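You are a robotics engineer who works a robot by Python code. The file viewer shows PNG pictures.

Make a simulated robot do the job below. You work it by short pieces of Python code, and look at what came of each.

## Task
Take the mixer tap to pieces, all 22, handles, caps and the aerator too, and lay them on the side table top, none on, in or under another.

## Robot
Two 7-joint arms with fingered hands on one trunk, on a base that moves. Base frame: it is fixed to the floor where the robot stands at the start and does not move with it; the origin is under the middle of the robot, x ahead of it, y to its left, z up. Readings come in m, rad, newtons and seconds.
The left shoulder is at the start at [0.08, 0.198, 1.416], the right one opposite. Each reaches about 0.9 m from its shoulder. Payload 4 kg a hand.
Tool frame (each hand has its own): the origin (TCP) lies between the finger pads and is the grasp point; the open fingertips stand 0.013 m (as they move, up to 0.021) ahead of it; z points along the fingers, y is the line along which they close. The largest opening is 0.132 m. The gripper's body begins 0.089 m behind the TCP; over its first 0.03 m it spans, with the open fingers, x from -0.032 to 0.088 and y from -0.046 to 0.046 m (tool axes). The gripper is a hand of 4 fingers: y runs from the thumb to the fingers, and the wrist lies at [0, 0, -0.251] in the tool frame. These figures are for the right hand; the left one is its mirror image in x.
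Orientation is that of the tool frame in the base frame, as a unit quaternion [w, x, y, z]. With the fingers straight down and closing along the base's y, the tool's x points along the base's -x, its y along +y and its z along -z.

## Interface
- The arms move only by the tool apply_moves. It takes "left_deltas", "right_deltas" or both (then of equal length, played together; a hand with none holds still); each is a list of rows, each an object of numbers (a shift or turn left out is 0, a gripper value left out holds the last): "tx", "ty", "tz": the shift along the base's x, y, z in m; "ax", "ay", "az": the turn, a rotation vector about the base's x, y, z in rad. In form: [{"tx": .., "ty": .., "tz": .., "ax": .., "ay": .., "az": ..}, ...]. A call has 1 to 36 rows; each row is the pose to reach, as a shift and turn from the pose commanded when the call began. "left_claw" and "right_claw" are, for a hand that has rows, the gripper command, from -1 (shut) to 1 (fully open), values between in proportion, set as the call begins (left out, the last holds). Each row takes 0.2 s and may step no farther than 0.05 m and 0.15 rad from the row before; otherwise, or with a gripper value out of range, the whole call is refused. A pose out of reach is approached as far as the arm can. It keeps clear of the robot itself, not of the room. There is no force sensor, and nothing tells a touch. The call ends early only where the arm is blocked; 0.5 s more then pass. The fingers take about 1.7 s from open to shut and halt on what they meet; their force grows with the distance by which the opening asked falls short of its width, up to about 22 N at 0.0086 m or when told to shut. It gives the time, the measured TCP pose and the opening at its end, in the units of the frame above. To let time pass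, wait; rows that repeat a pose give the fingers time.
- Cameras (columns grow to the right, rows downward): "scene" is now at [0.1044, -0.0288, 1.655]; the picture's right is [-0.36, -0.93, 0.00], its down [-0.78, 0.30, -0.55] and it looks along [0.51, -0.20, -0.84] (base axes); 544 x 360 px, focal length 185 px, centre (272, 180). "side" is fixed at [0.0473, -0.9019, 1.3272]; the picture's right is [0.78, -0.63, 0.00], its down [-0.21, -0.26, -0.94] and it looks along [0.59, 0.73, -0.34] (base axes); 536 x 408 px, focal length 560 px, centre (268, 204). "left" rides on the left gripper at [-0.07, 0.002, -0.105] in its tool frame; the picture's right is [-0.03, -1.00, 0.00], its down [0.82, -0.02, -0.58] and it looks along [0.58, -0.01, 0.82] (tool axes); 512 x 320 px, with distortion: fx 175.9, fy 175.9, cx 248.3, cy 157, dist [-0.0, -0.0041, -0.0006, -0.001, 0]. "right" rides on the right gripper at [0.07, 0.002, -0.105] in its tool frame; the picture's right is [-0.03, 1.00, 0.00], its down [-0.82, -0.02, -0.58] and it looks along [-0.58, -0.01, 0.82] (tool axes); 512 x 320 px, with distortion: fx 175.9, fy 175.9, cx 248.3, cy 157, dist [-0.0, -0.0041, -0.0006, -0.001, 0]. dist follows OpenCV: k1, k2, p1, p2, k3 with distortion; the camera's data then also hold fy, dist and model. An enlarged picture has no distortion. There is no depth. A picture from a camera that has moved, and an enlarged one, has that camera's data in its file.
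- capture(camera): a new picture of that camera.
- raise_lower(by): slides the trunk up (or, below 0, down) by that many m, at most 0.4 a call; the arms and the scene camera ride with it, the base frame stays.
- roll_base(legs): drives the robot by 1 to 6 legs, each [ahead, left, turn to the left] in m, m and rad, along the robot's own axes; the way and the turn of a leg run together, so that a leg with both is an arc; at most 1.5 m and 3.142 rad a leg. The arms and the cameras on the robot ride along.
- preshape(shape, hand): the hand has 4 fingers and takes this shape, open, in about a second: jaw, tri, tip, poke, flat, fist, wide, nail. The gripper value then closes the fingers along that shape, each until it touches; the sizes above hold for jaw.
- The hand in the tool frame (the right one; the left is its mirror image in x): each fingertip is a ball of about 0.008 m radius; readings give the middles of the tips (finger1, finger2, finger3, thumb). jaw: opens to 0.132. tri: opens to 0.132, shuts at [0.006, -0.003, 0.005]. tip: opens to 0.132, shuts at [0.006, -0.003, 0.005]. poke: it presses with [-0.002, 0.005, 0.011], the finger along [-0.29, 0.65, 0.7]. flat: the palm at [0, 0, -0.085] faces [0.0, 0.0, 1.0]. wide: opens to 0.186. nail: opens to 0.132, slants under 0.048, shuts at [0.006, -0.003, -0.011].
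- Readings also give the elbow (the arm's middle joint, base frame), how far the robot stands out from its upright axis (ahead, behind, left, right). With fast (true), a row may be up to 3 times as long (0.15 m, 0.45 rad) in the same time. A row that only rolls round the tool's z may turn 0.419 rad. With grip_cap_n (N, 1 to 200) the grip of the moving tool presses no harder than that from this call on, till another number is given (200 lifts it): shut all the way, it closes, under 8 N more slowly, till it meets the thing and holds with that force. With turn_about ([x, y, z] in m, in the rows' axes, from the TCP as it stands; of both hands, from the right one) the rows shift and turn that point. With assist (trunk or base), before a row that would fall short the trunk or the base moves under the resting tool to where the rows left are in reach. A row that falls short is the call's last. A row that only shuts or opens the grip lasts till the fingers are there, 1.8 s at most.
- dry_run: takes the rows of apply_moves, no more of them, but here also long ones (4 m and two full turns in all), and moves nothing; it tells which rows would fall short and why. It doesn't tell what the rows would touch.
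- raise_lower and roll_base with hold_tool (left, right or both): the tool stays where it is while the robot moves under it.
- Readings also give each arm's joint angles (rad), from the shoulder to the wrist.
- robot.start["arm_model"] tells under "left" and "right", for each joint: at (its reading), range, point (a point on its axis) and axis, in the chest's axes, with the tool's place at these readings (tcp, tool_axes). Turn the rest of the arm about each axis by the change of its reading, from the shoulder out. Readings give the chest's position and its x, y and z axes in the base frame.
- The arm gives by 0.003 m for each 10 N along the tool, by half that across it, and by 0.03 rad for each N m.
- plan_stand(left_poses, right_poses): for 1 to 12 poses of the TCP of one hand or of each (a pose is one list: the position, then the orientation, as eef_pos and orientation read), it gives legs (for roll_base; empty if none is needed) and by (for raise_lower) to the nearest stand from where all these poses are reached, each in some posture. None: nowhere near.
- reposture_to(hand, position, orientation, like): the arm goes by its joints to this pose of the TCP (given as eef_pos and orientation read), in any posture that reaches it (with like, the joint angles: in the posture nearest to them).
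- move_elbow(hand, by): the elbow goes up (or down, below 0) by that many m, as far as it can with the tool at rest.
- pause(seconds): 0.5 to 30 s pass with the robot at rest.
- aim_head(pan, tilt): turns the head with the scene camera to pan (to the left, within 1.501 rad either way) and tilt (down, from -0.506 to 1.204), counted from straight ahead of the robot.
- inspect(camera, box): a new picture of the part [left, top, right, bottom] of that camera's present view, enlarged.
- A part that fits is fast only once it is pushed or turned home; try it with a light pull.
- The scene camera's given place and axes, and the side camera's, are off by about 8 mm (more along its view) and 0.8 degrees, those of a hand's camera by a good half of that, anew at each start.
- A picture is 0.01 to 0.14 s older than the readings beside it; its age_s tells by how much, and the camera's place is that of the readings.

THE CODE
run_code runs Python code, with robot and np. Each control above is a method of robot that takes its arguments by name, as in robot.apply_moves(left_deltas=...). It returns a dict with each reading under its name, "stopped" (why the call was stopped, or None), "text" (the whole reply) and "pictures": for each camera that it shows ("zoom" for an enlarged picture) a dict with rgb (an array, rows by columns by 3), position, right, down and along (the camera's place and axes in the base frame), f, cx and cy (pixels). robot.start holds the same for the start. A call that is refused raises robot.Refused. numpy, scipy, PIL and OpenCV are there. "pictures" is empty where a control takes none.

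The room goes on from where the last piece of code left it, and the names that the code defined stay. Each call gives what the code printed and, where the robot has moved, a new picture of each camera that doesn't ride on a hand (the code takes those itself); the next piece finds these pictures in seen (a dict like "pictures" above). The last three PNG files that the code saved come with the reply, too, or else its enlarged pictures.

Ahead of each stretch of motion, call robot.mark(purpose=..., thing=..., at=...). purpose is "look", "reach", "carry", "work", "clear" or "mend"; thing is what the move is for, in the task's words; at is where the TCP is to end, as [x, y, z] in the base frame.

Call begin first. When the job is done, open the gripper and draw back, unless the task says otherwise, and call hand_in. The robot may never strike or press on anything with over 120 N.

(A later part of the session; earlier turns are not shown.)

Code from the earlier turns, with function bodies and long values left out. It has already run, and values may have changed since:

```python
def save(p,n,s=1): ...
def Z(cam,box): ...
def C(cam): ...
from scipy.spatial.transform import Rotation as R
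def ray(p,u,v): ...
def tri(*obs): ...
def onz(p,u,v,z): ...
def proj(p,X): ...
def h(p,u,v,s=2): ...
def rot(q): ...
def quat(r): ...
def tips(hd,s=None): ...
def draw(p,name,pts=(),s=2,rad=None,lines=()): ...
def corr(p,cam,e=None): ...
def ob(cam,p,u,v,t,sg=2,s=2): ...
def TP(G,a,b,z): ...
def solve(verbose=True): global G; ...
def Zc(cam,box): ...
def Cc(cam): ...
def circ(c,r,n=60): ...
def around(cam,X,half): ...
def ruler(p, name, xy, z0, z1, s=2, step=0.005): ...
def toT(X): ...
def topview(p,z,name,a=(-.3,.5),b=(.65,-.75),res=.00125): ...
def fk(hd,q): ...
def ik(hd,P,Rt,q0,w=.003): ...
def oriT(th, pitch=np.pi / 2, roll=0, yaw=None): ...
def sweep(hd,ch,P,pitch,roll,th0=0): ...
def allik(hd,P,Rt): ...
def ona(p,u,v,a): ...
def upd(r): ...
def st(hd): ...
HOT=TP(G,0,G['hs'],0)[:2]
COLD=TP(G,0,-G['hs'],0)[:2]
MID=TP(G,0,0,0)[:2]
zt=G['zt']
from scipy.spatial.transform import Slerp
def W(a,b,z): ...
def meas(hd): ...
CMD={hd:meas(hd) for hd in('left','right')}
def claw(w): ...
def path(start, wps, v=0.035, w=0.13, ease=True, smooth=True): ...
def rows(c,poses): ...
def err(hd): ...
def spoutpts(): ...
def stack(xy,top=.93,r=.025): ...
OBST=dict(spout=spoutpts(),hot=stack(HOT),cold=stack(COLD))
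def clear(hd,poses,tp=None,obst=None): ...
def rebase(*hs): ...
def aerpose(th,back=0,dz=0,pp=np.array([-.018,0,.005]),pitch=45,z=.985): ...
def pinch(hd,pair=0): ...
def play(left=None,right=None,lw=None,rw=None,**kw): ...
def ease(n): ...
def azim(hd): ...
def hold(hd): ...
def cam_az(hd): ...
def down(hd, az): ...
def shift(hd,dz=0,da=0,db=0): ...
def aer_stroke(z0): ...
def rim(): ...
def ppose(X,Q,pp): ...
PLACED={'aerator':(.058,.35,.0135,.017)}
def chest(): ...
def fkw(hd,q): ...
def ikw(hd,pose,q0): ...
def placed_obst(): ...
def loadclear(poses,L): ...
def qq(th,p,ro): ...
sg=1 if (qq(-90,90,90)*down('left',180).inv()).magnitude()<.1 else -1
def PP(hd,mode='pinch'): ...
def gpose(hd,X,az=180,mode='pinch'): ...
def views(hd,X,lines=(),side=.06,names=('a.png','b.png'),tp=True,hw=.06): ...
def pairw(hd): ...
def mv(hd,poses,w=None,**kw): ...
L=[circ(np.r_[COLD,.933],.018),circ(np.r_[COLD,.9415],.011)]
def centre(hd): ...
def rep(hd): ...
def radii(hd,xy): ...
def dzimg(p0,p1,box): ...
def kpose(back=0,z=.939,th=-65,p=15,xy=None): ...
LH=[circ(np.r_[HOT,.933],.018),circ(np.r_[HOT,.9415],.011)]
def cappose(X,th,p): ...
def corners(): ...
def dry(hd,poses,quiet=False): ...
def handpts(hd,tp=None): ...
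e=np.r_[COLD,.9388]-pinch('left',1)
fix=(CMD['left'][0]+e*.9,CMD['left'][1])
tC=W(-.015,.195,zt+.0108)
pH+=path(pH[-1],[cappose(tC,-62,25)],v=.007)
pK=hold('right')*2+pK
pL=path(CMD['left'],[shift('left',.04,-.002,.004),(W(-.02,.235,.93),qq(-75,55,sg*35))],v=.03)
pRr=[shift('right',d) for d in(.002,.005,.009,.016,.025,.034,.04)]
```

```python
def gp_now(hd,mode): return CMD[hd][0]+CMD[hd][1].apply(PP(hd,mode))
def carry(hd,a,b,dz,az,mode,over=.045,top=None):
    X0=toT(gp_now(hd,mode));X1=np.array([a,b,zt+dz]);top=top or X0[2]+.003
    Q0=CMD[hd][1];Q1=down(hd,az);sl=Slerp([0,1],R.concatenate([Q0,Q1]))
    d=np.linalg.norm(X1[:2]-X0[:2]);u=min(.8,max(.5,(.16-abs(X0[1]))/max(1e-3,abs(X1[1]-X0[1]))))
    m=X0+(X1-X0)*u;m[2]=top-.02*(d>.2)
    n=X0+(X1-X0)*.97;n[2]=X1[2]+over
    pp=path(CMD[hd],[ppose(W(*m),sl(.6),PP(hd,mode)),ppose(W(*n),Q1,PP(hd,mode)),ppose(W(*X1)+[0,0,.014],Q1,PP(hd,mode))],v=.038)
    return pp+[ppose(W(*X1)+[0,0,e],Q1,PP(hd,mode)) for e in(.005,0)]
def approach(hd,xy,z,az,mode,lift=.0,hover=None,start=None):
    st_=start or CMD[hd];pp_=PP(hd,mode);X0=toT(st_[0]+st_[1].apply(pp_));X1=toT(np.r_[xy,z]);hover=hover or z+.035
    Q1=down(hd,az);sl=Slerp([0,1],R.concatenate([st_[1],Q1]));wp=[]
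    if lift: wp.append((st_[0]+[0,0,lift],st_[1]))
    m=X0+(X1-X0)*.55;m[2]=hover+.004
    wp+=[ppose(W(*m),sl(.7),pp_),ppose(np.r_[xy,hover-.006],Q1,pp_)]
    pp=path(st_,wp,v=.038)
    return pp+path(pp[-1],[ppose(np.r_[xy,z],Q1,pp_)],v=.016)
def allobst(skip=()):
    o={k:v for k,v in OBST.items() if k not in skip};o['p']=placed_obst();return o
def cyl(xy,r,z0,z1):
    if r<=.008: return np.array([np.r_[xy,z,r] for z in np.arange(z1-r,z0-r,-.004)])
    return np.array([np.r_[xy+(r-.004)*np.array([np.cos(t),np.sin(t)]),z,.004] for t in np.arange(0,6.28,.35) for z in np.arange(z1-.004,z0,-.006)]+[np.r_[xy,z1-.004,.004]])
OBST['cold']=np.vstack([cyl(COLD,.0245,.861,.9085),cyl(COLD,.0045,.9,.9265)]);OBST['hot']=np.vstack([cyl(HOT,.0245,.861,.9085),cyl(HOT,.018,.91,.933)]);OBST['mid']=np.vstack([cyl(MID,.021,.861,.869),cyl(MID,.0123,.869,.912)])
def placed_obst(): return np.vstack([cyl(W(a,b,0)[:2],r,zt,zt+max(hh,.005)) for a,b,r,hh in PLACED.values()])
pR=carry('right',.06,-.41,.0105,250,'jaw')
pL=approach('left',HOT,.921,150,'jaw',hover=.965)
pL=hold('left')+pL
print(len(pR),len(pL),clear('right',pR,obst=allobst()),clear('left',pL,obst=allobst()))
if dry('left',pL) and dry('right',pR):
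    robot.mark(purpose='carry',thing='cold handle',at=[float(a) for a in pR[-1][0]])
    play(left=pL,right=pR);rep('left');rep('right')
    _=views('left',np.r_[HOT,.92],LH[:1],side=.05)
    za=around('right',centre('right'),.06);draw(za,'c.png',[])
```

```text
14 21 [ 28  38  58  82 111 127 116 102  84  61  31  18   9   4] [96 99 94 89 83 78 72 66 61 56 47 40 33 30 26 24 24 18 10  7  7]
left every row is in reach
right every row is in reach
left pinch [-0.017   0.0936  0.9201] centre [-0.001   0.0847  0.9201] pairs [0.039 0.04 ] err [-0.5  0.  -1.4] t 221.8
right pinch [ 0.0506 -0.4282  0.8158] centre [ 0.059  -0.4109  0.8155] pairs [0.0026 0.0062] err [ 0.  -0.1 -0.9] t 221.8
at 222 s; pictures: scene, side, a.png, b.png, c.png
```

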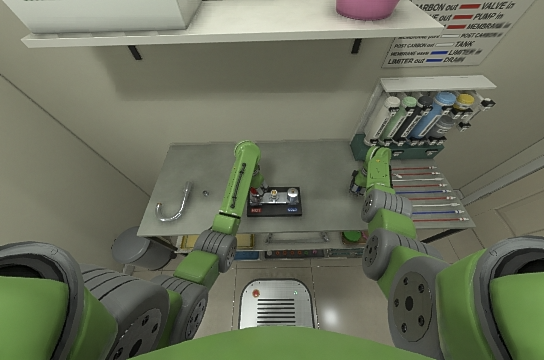

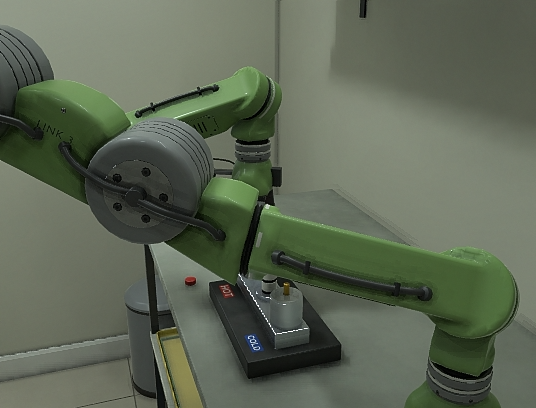

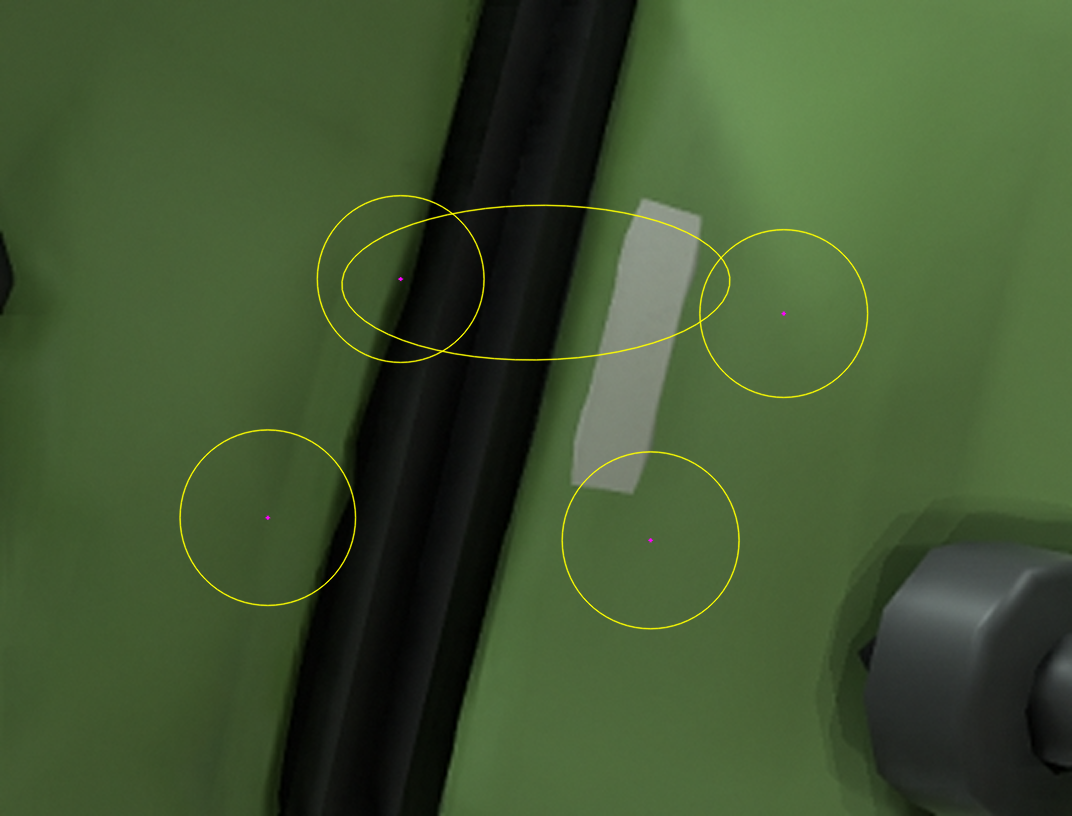

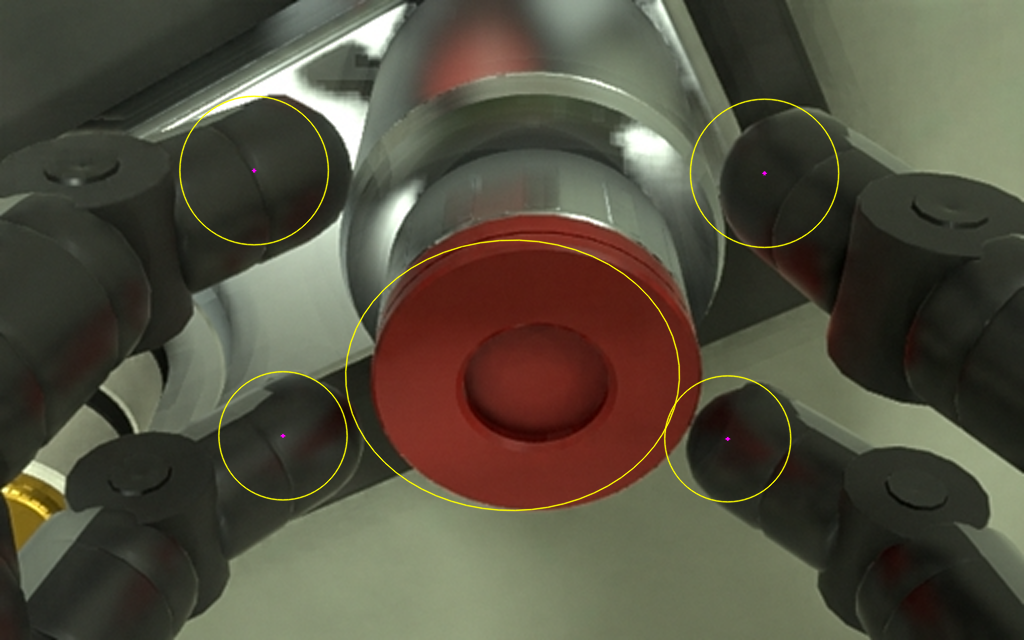

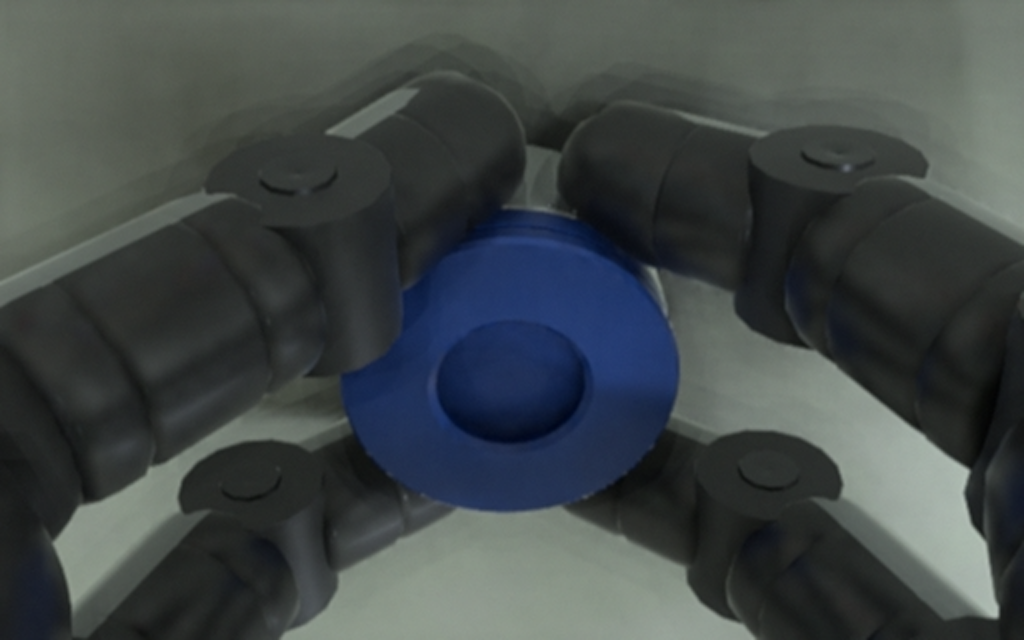

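```python
PLACED['cold handle']=(.06,-.41,.018,.023)
robot.mark(purpose='work',thing='hot handle',at=[float(a) for a in shift('left',.04)[0]])
play(left=[shift('left',.001)]*5,right=[shift('right',-.001)]*5,lw=0,rw=.04,grip_cap_n=200);rep('left');rep('right')
pLr=[shift('left',d) for d in(.002,.005,.009,.016,.025,.034,.04)]
pR=path(CMD['right'],[shift('right',.04),shift('right',.11,-.02,.04)],v=.025)
play(left=pLr,right=pR);rep('left')
za=around('left',np.r_[HOT,.93],.06);draw(za,'a.png',[])
za=around('right',W(.06,-.41,zt),.1);draw(za,'b.png',[])
za=around('scene',np.r_[MID,.9],.14);draw(za,'c.png',[])
```

```text
left pinch [-0.0169  0.0947  0.9223] centre [-0.0011  0.086   0.9228] pairs [0.0103 0.015 ] err [-0.9  0.8  1. ] t 223.2
right pinch [ 0.0523 -0.4277  0.8143] centre [ 0.0585 -0.4106  0.8142] pairs [0.0414 0.0412] err [-1.2 -0.6  0.5] t 223.2
left pinch [-0.0188  0.0917  0.9636] centre [-0.0018  0.0841  0.9629] pairs [-0.0017  0.0127] err [-0.8 -0.  -0.1] t 225.1
at 225 s; pictures: scene, side, a.png, b.png, c.png
```

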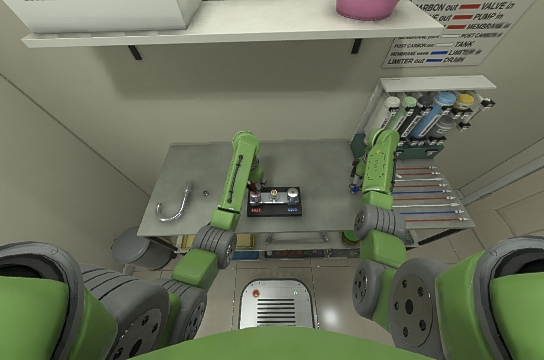

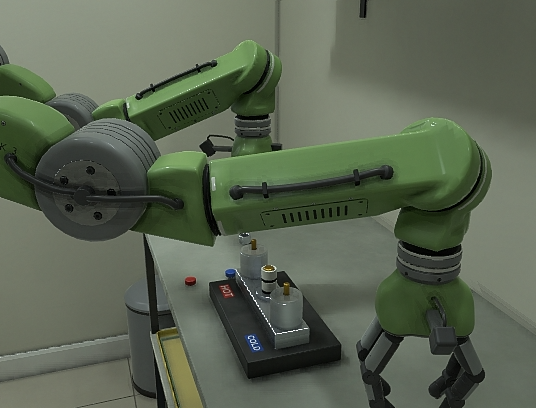

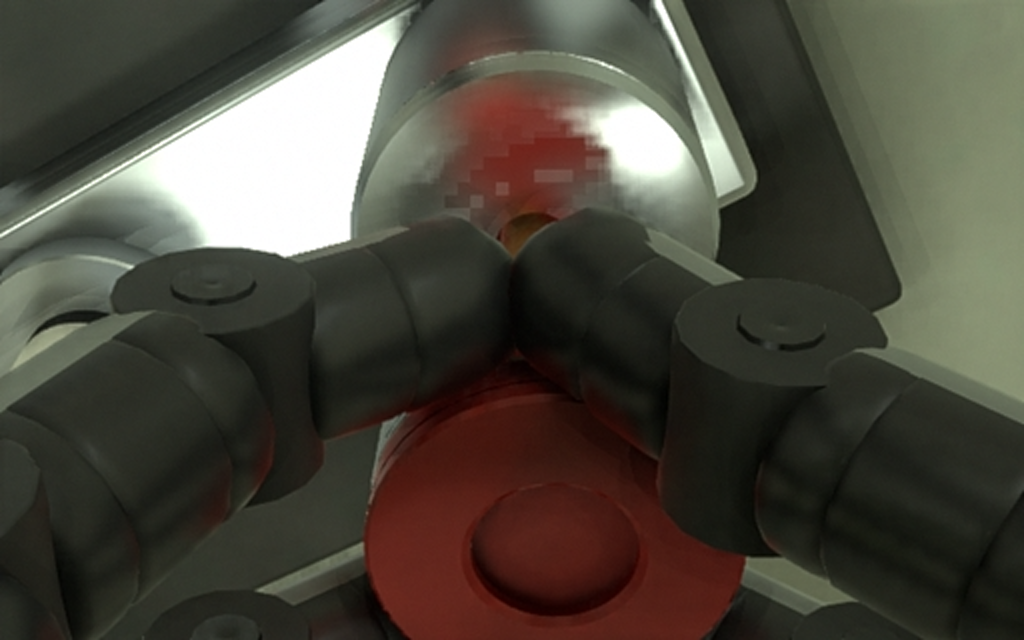

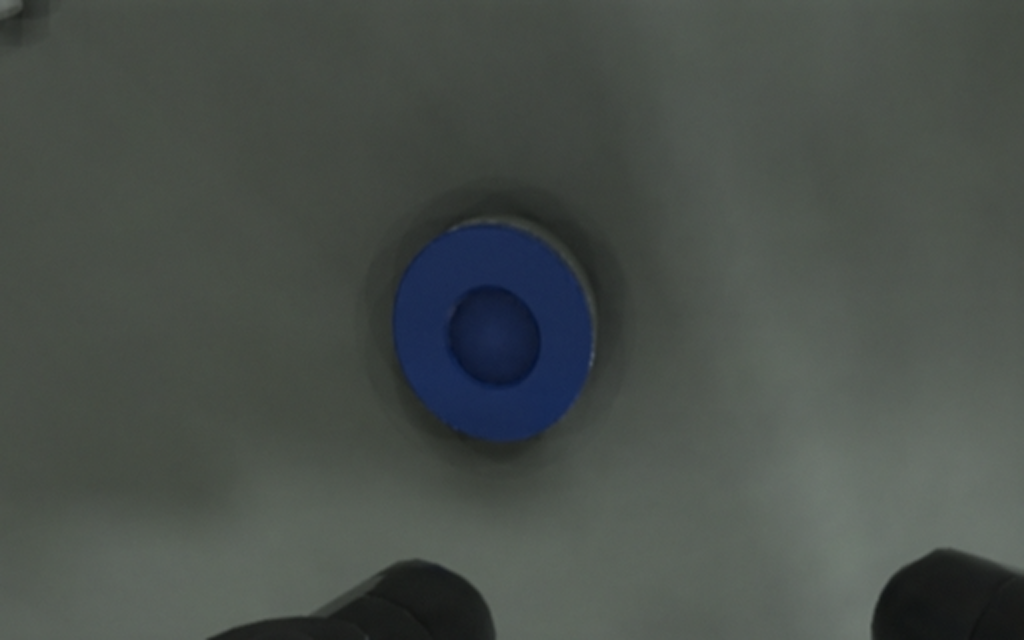

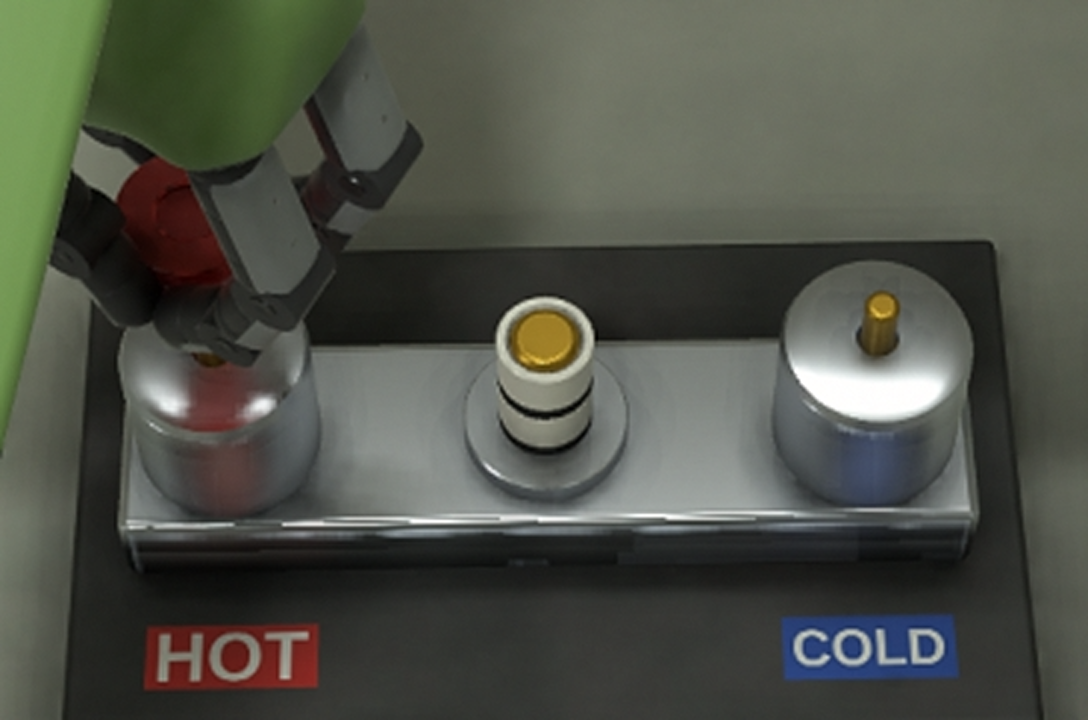

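```python
def tipsat(hd,w):
    m=-1 if hd=='left' else 1;y=w/2+.008
    return [[.018*m,y,.005],[-.018*m,y,.005],[-.018*m,-y,.005],[.018*m,-y,.005]]
OBST['hot']=np.vstack([cyl(HOT,.0245,.861,.9085),cyl(HOT,.0045,.9,.9265)])
pL=carry('left',.06,.268,.013,130,'jaw')
pR=approach('right',COLD,.895,250,'jaw',hover=.95)
print(len(pR),len(pL),clear('right',pR,tipsat('right',.056),allobst()),clear('left',pL,tipsat('left',.04),allobst()))
if dry('left',pL) and dry('right',pR):
    robot.mark(purpose='carry',thing='hot handle',at=[float(a) for a in pL[-1][0]])
    play(left=pL,right=pR,rw=.056);rep('left');rep('right')
    _=views('right',np.r_[COLD,.895],[circ(np.r_[COLD,.905],.0245)],side=.06,hw=.07)
    za=around('left',centre('left'),.06);draw(za,'c.png',[])
```

```text
14 11 [ 97 116 136 107  76  50  29  26  32  26  16   9   8   8] [32 36 58 74 86 94 65 32 19 10  5]
left every row is in reach
right every row is in reach
left pinch [0.0446 0.2804 0.8179] centre [0.0582 0.2675 0.8169] pairs [-0.0029  0.0127] err [-0.5 -0.1 -1.7] t 228.9
right pinch [-0.0075 -0.1043  0.8967] centre [-0.0011 -0.0873  0.8968] pairs [0.0559 0.0547] err [-0.8 -1.8  1.8] t 228.9
at 229 s; pictures: scene, side, a.png, b.png, c.png
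```

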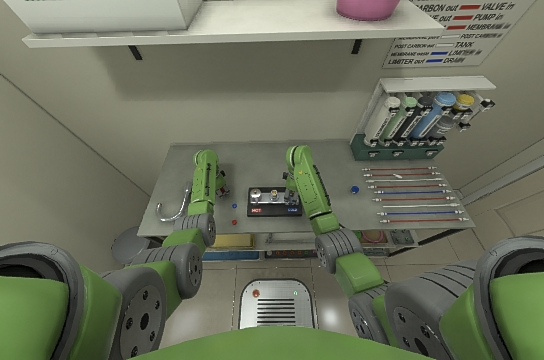

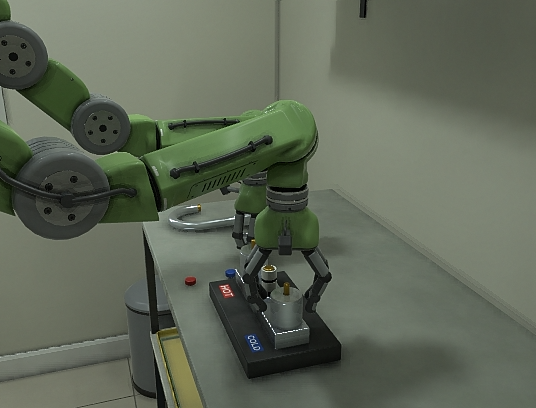

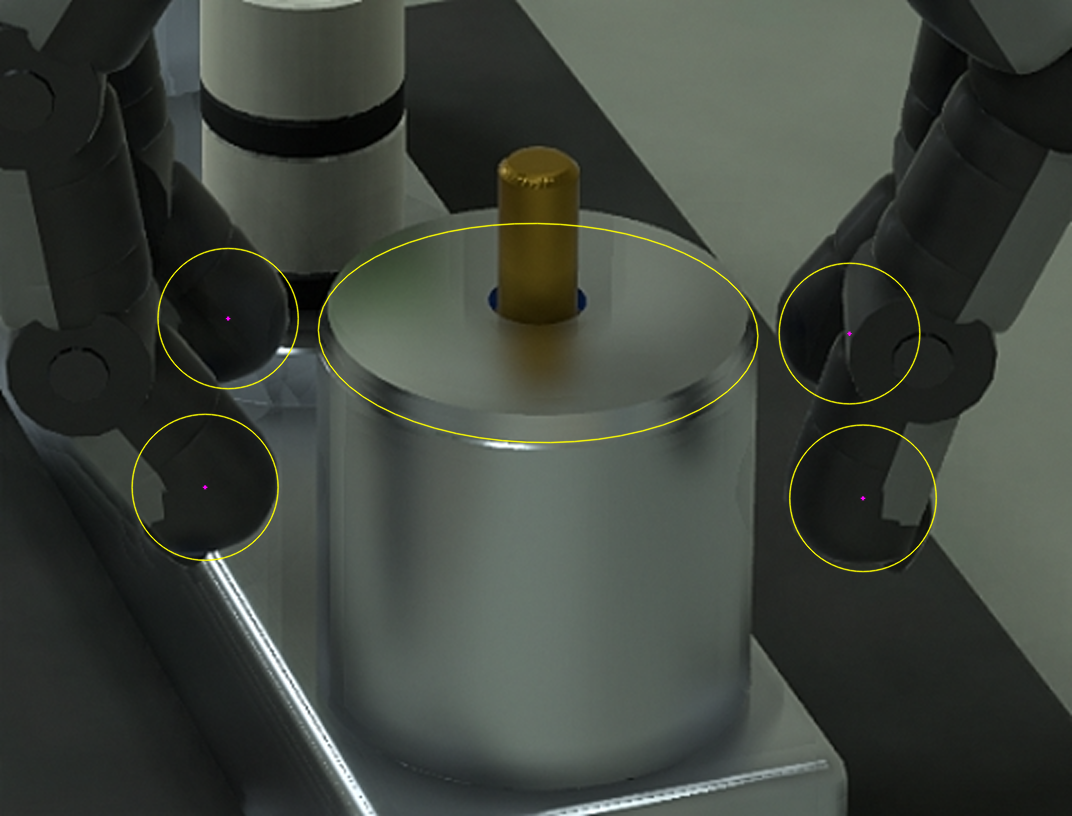

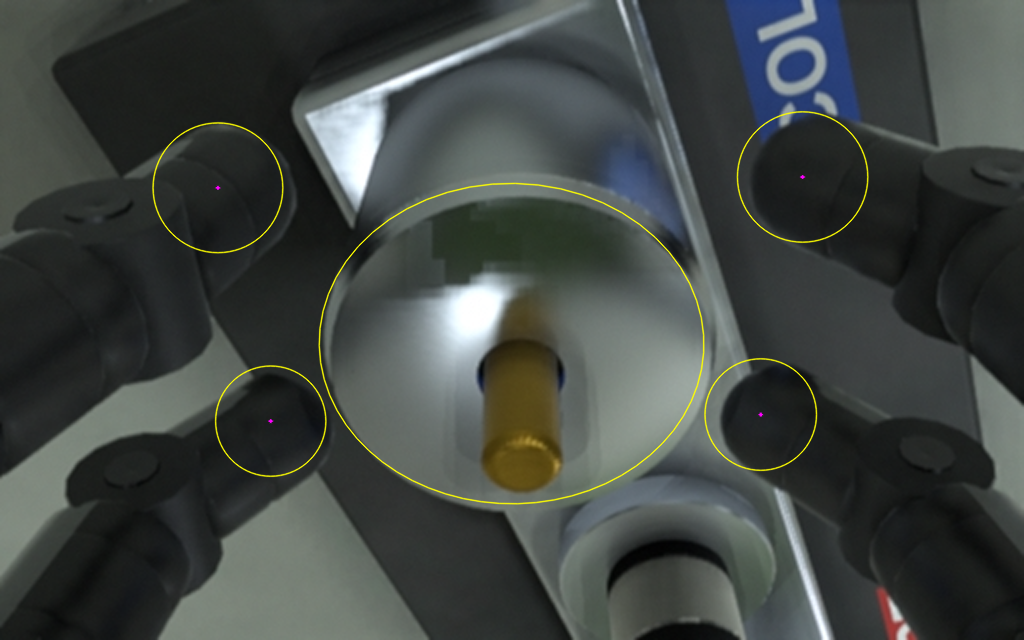

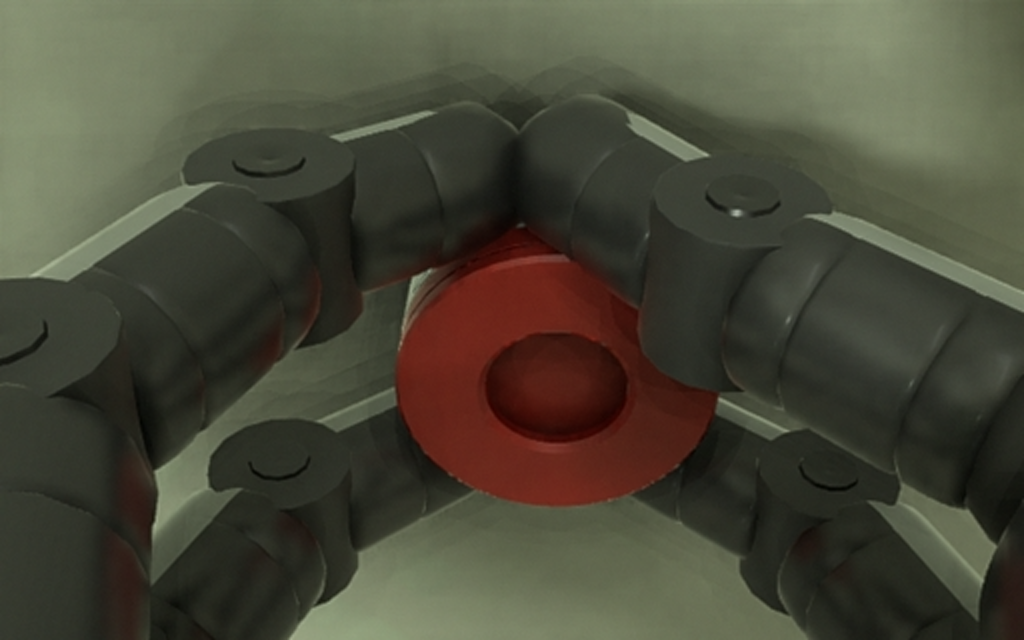

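```python
PLACED['hot handle']=(.06,.266,.018,.023)
def fixpose(hd,X,mode,k=.8):
    c=centre(hd) if mode=='jaw' else pinch(hd);e=(np.array(X)-c)*k;return (CMD[hd][0]+e,CMD[hd][1])
robot.mark(purpose='work',thing='cold sleeve',at=[float(a) for a in shift('right',.075)[0]])
play(left=[shift('left',-.001)]*5,right=[fixpose('right',np.r_[COLD,.895],'jaw')]*5,lw=.044,rw=0,grip_cap_n=14);rep('left');rep('right')
zb0=around('side',np.r_[COLD,.895],.06)
play(left=[shift('left',d) for d in(.012,.035,.06,.08)],right=[shift('right',d) for d in(.002,.004,.006)]);rep('right')
_=views('right',np.r_[COLD,.895],[circ(np.r_[COLD,.905],.0245)],side=.06,hw=.07)
za=around('left',W(.06,.268,zt),.1);draw(za,'c.png',[])
```

```text
left pinch [0.0478 0.2829 0.8166] centre [0.0593 0.2689 0.8169] pairs [0.0443 0.0437] err [-0.5  0.6  0.3] t 230.4
right pinch [-0.0069 -0.1017  0.8937] centre [-0.0007 -0.0844  0.8939] pairs [0.031  0.0304] err [-1.7 -1.5  0.2] t 230.4
right pinch [-0.0059 -0.101   0.8986] centre [ 0.0003 -0.0837  0.8988] pairs [0.031  0.0304] err [-0.7 -0.8 -0.9] t 231.6
at 232 s; pictures: scene, side, a.png, b.png, c.png
```

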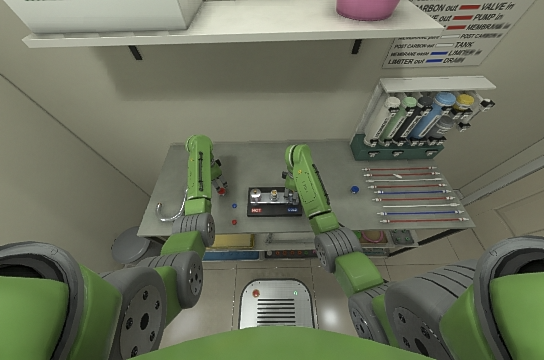

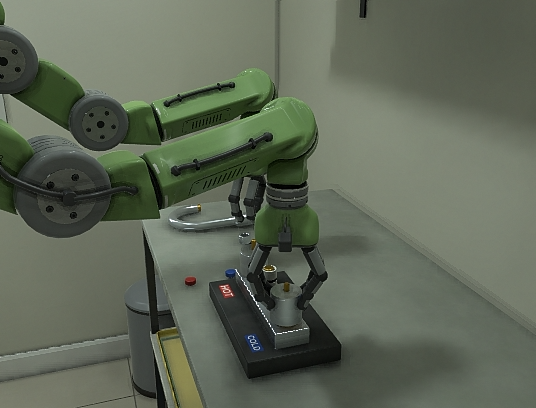

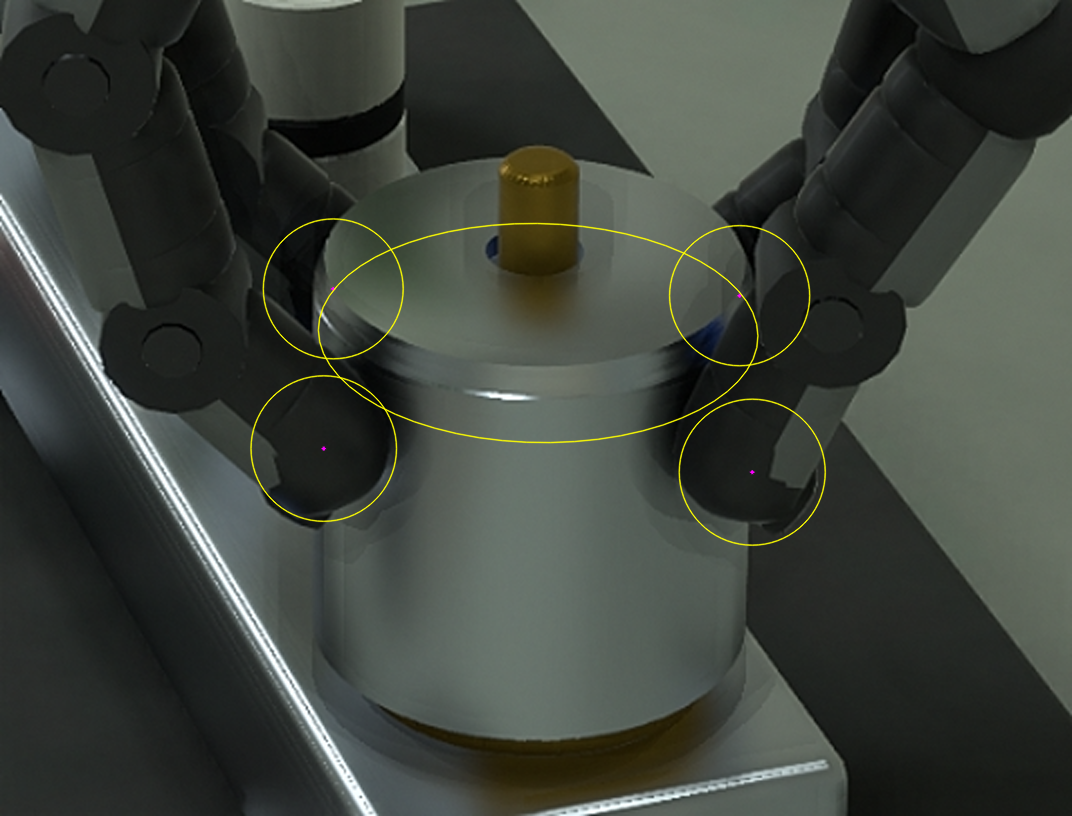

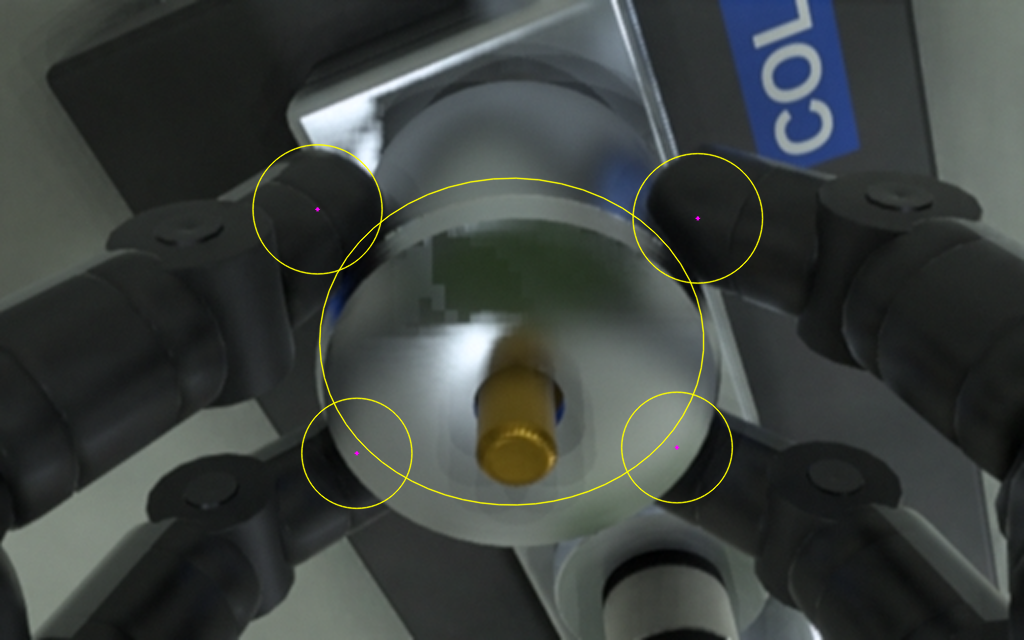

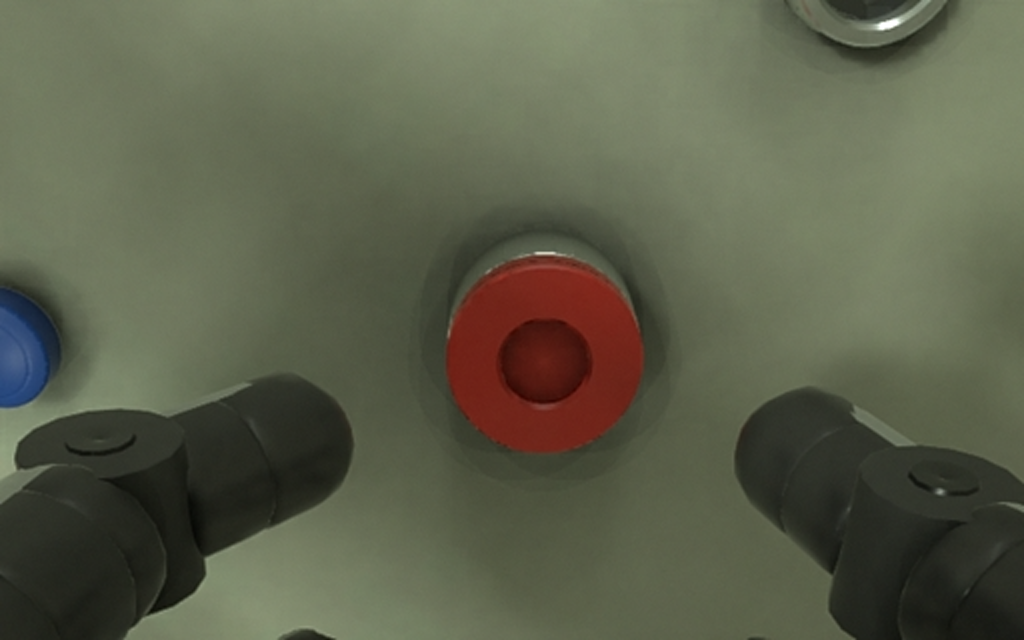

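```python
mv('right',[shift('right',d) for d in(.007,.02,.035,.05,.063,.07)]);rep('right')
zb=around('side',np.r_[COLD,.895],.06);ruler(zb,'a.png',COLD,.86,.93);save(zb,'b.png',2)
za=around('right',np.r_[COLD,.885],.06);draw(za,'c.png',[])
```

```text
right pinch [-0.005  -0.0995  0.9699] centre [ 0.0009 -0.0825  0.9699] pairs [0.0316 0.0304] err [-0.3  0.1  0.1] t 233.3
at 233 s; pictures: scene, side, a.png, b.png, c.png
```

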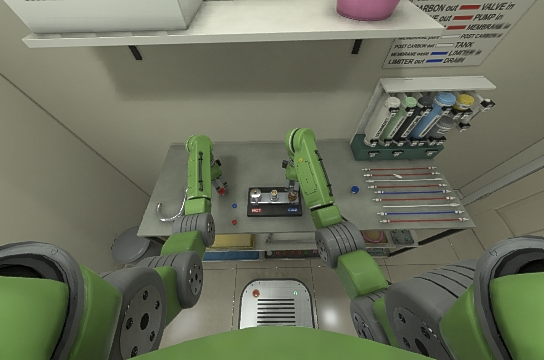

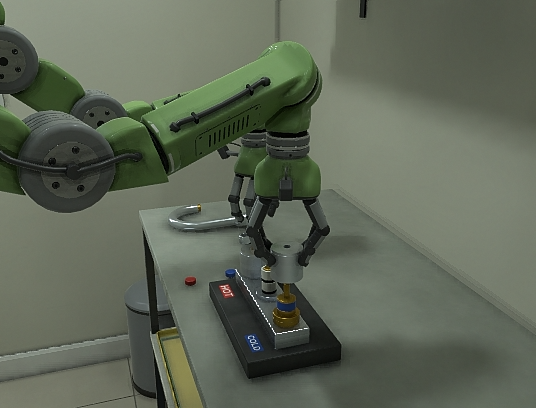

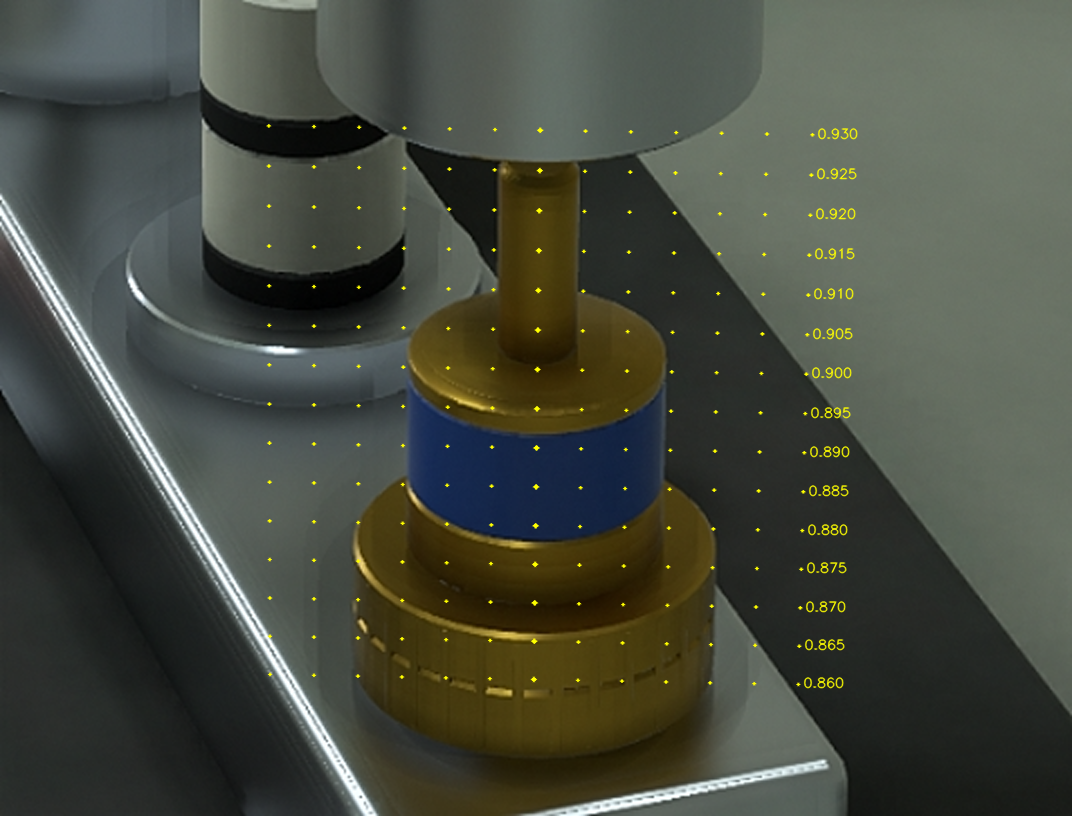

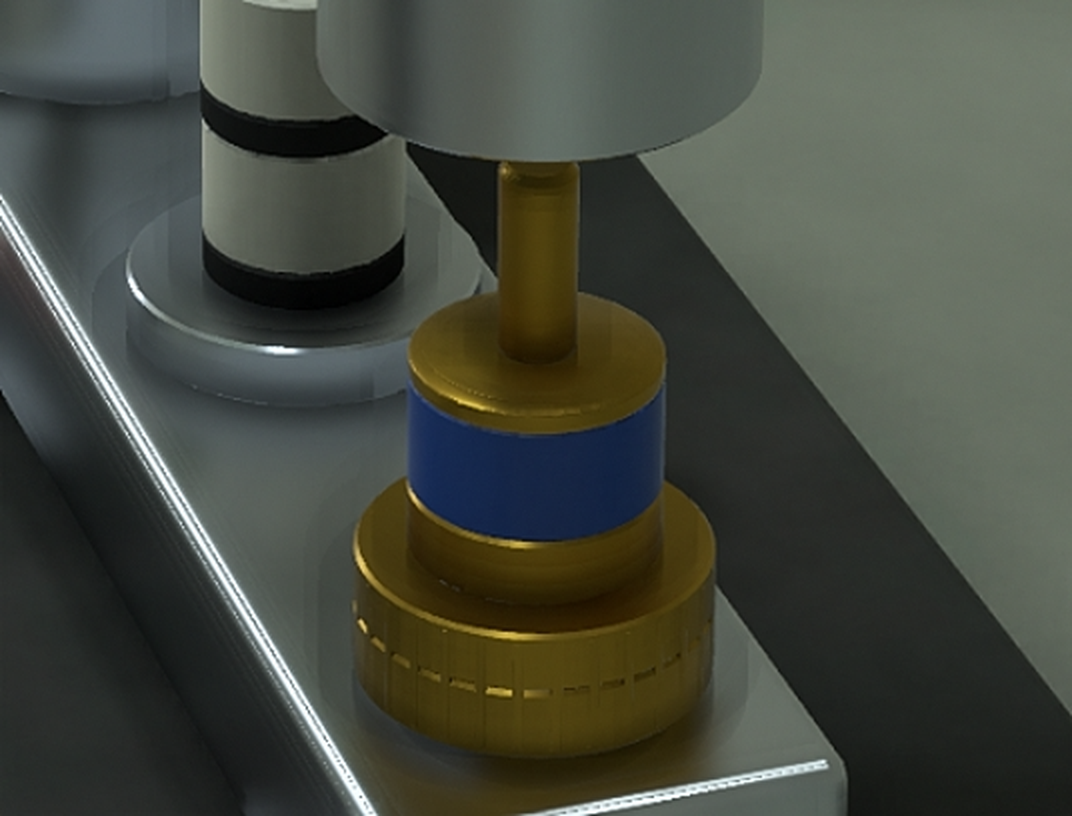

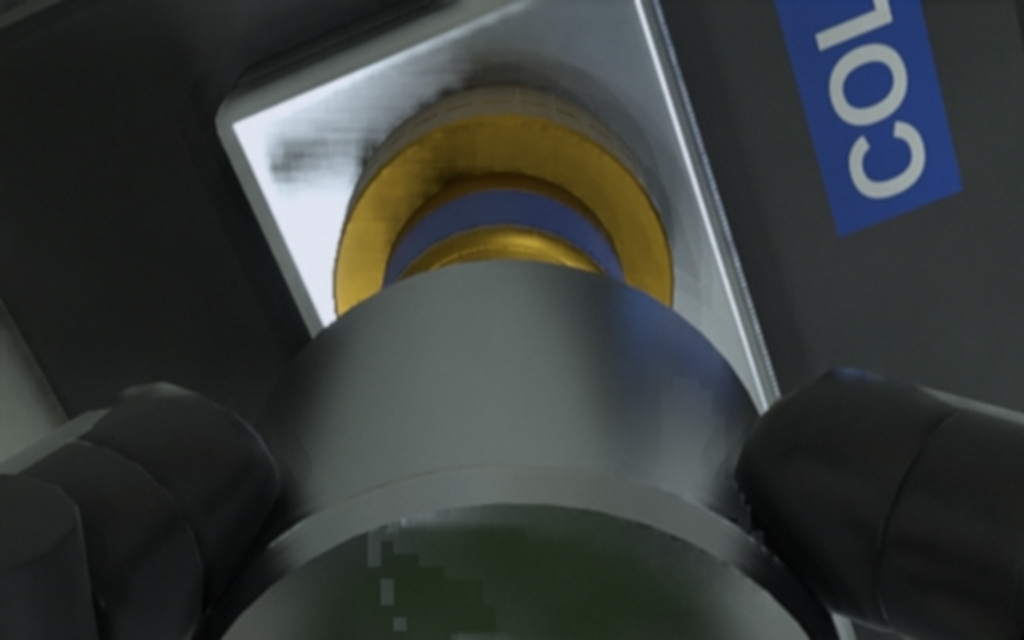

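```python
def valve(xy): return np.vstack([cyl(xy,.0205,.861,.877),cyl(xy,.0145,.877,.903),cyl(xy,.0045,.9,.9265)])
OBST['cold']=valve(COLD)
pR=carry('right',-.09,-.41,.0345,250,'jaw')
pL=approach('left',HOT,.895,150,'jaw',hover=.95)
pL=hold('left')*2+pL
print(len(pR),len(pL),clear('right',pR,tipsat('right',.054),allobst()),clear('left',pL,tipsat('left',.056),allobst()))
if dry('left',pL) and dry('right',pR):
    robot.mark(purpose='carry',thing='cold sleeve',at=[float(a) for a in pR[-1][0]])
    play(left=pL,right=pR,lw=.056);rep('left');rep('right')
    za=around('left',np.r_[HOT,.895],.07);draw(za,'a.png',tips('left'),rad=.008,lines=[circ(np.r_[HOT,.905],.0245)])
    za=around('right',centre('right'),.08);draw(za,'b.png',[],lines=[circ(W(-.09,-.41,zt),.0245)])
    za=around('scene',np.r_[COLD,.89],.06);draw(za,'c.png',[])
```

```text
14 14 [ 45  52  73 101 128 136 127 117 103  83  54  40  31  26] [65 65 77 82 61 42 21 25 32 26 16  9  8  8]
left every row is in reach
right every row is in reach
left pinch [-0.016   0.0952  0.8968] centre [-0.0003  0.0857  0.8965] pairs [0.0558 0.0562] err [-0.6  0.8  1.3] t 237.2
right pinch [-0.0965 -0.4281  0.8417] centre [-0.0902 -0.4112  0.8415] pairs [0.0296 0.0304] err [-0.2 -1.3  2.2] t 237.2
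at 237 s; pictures: scene, side, a.png, b.png, c.png
```

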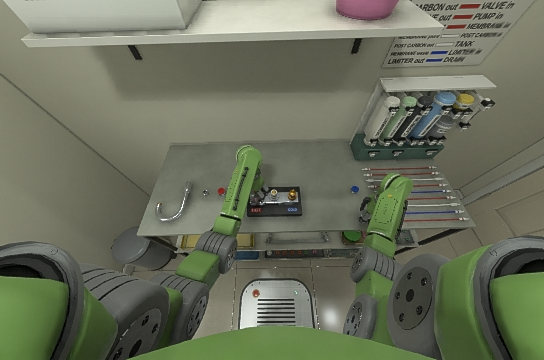

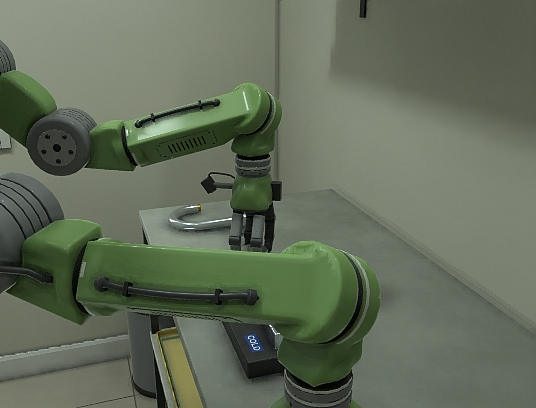

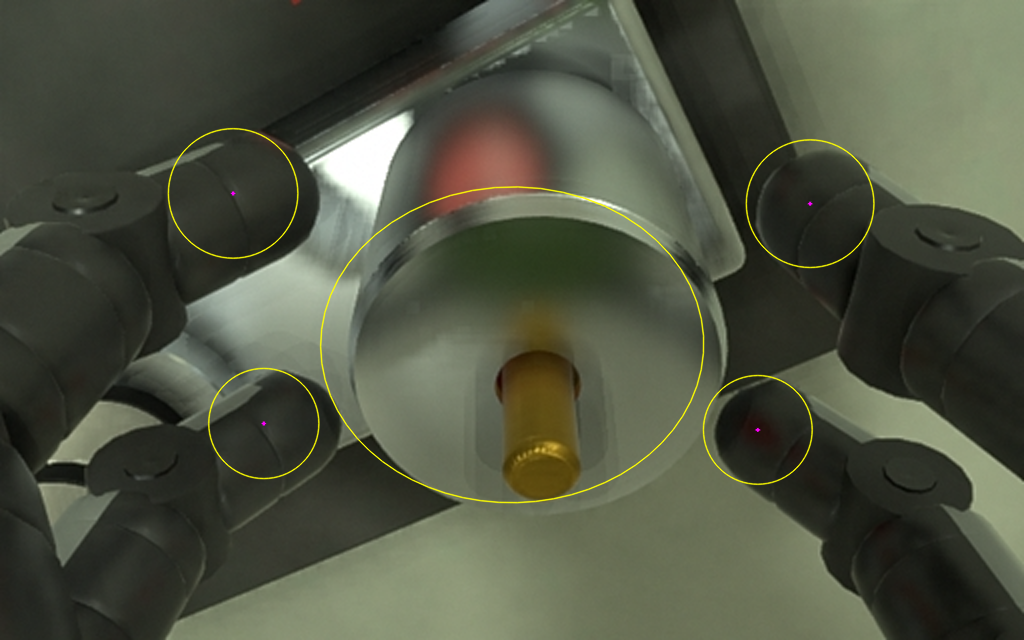

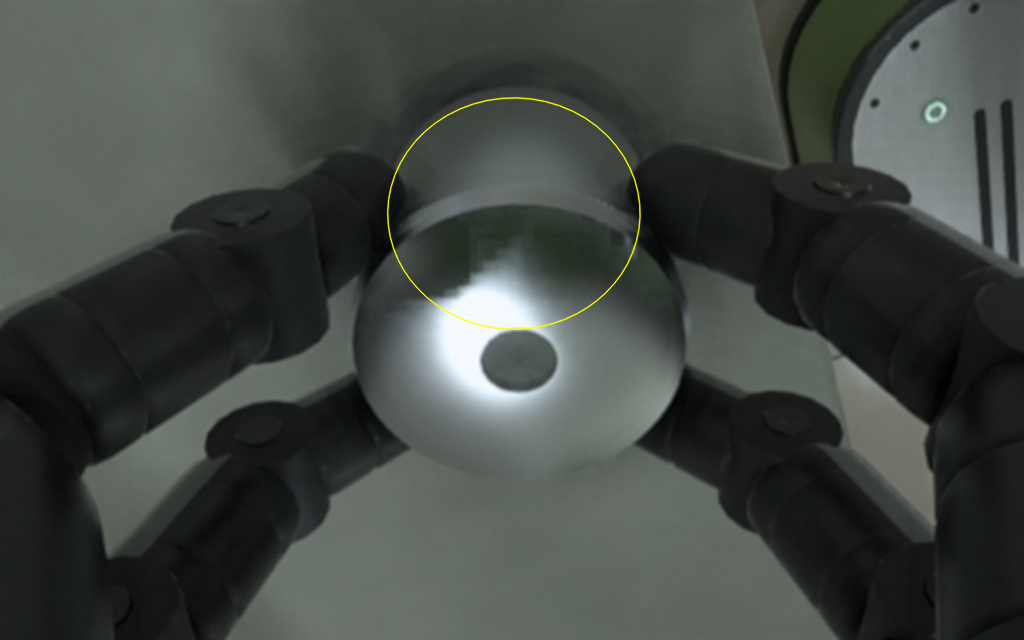

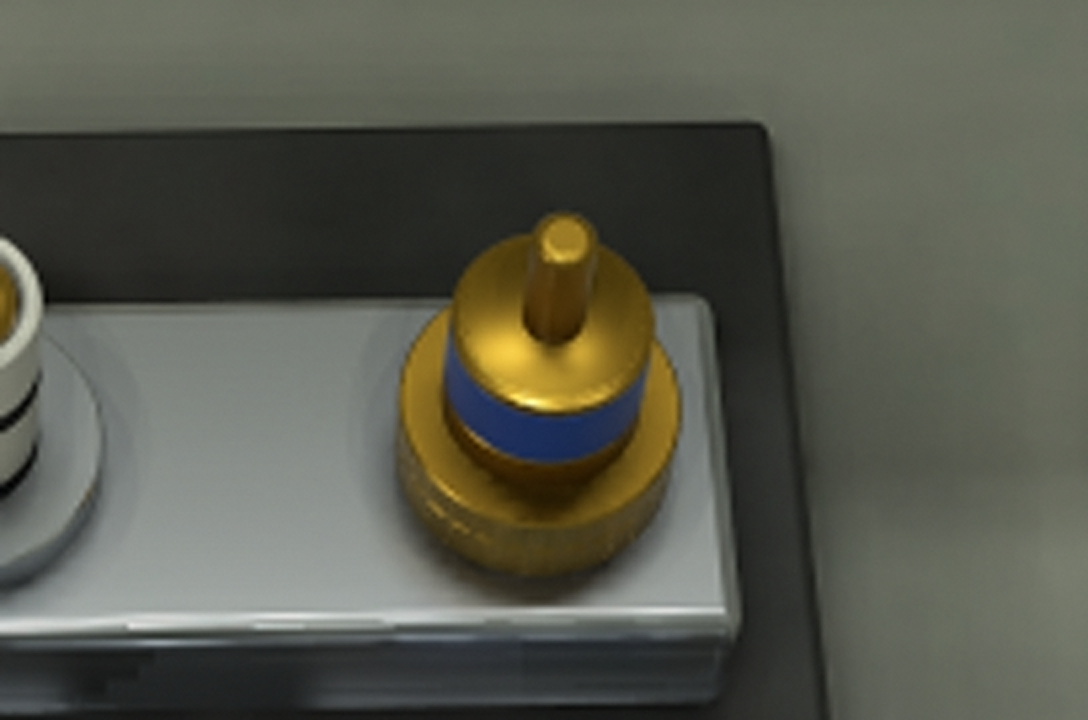

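```python
PLACED['cold sleeve']=(-.09,-.411,.0245,.048)
robot.mark(purpose='work',thing='hot sleeve',at=[float(a) for a in shift('left',.076)[0]])
play(left=[fixpose('left',np.r_[HOT,.895],'jaw')]*2,right=[shift('right',-.0025),shift('right',-.004)],lw=0,grip_cap_n=14);rep('right')
play(left=hold('left')*2,right=hold('right')*2,rw=.056);rep('left');rep('right')
hs_z=centre('left')[2]
play(left=[shift('left',d) for d in(.003,.01,.022,.037,.052,.066,.076)],right=path(CMD['right'],[shift('right',.035),shift('right',.09,.015,.03)],v=.025));rep('left')
za=around('left',np.r_[HOT,.9],.07);draw(za,'a.png',[])
za=around('right',W(-.09,-.411,zt+.02),.1);draw(za,'b.png',[])
za=around('scene',np.r_[MID,.9],.14);draw(za,'c.png',[])
```

```text
right pinch [-0.0969 -0.428   0.836 ] centre [-0.0906 -0.4112  0.8358] pairs [0.0296 0.0304] err [-0.7 -1.3  0.5] t 238.1
left pinch [-0.0174  0.0943  0.8945] centre [-0.0018  0.0848  0.8945] pairs [0.0273 0.0291] err [-1.7  0.8  0.1] t 239.6
right pinch [-0.0964 -0.4284  0.8349] centre [-0.0902 -0.4112  0.8351] pairs [0.0553 0.0561] err [-0.1 -1.   0.5] t 239.6
left pinch [-0.0165  0.0942  0.9711] centre [-0.0009  0.0848  0.9711] pairs [0.0273 0.0291] err [-0.8  0.7  0.7] t 241.5
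at 241 s; pictures: scene, side, a.png, b.png, c.png
```

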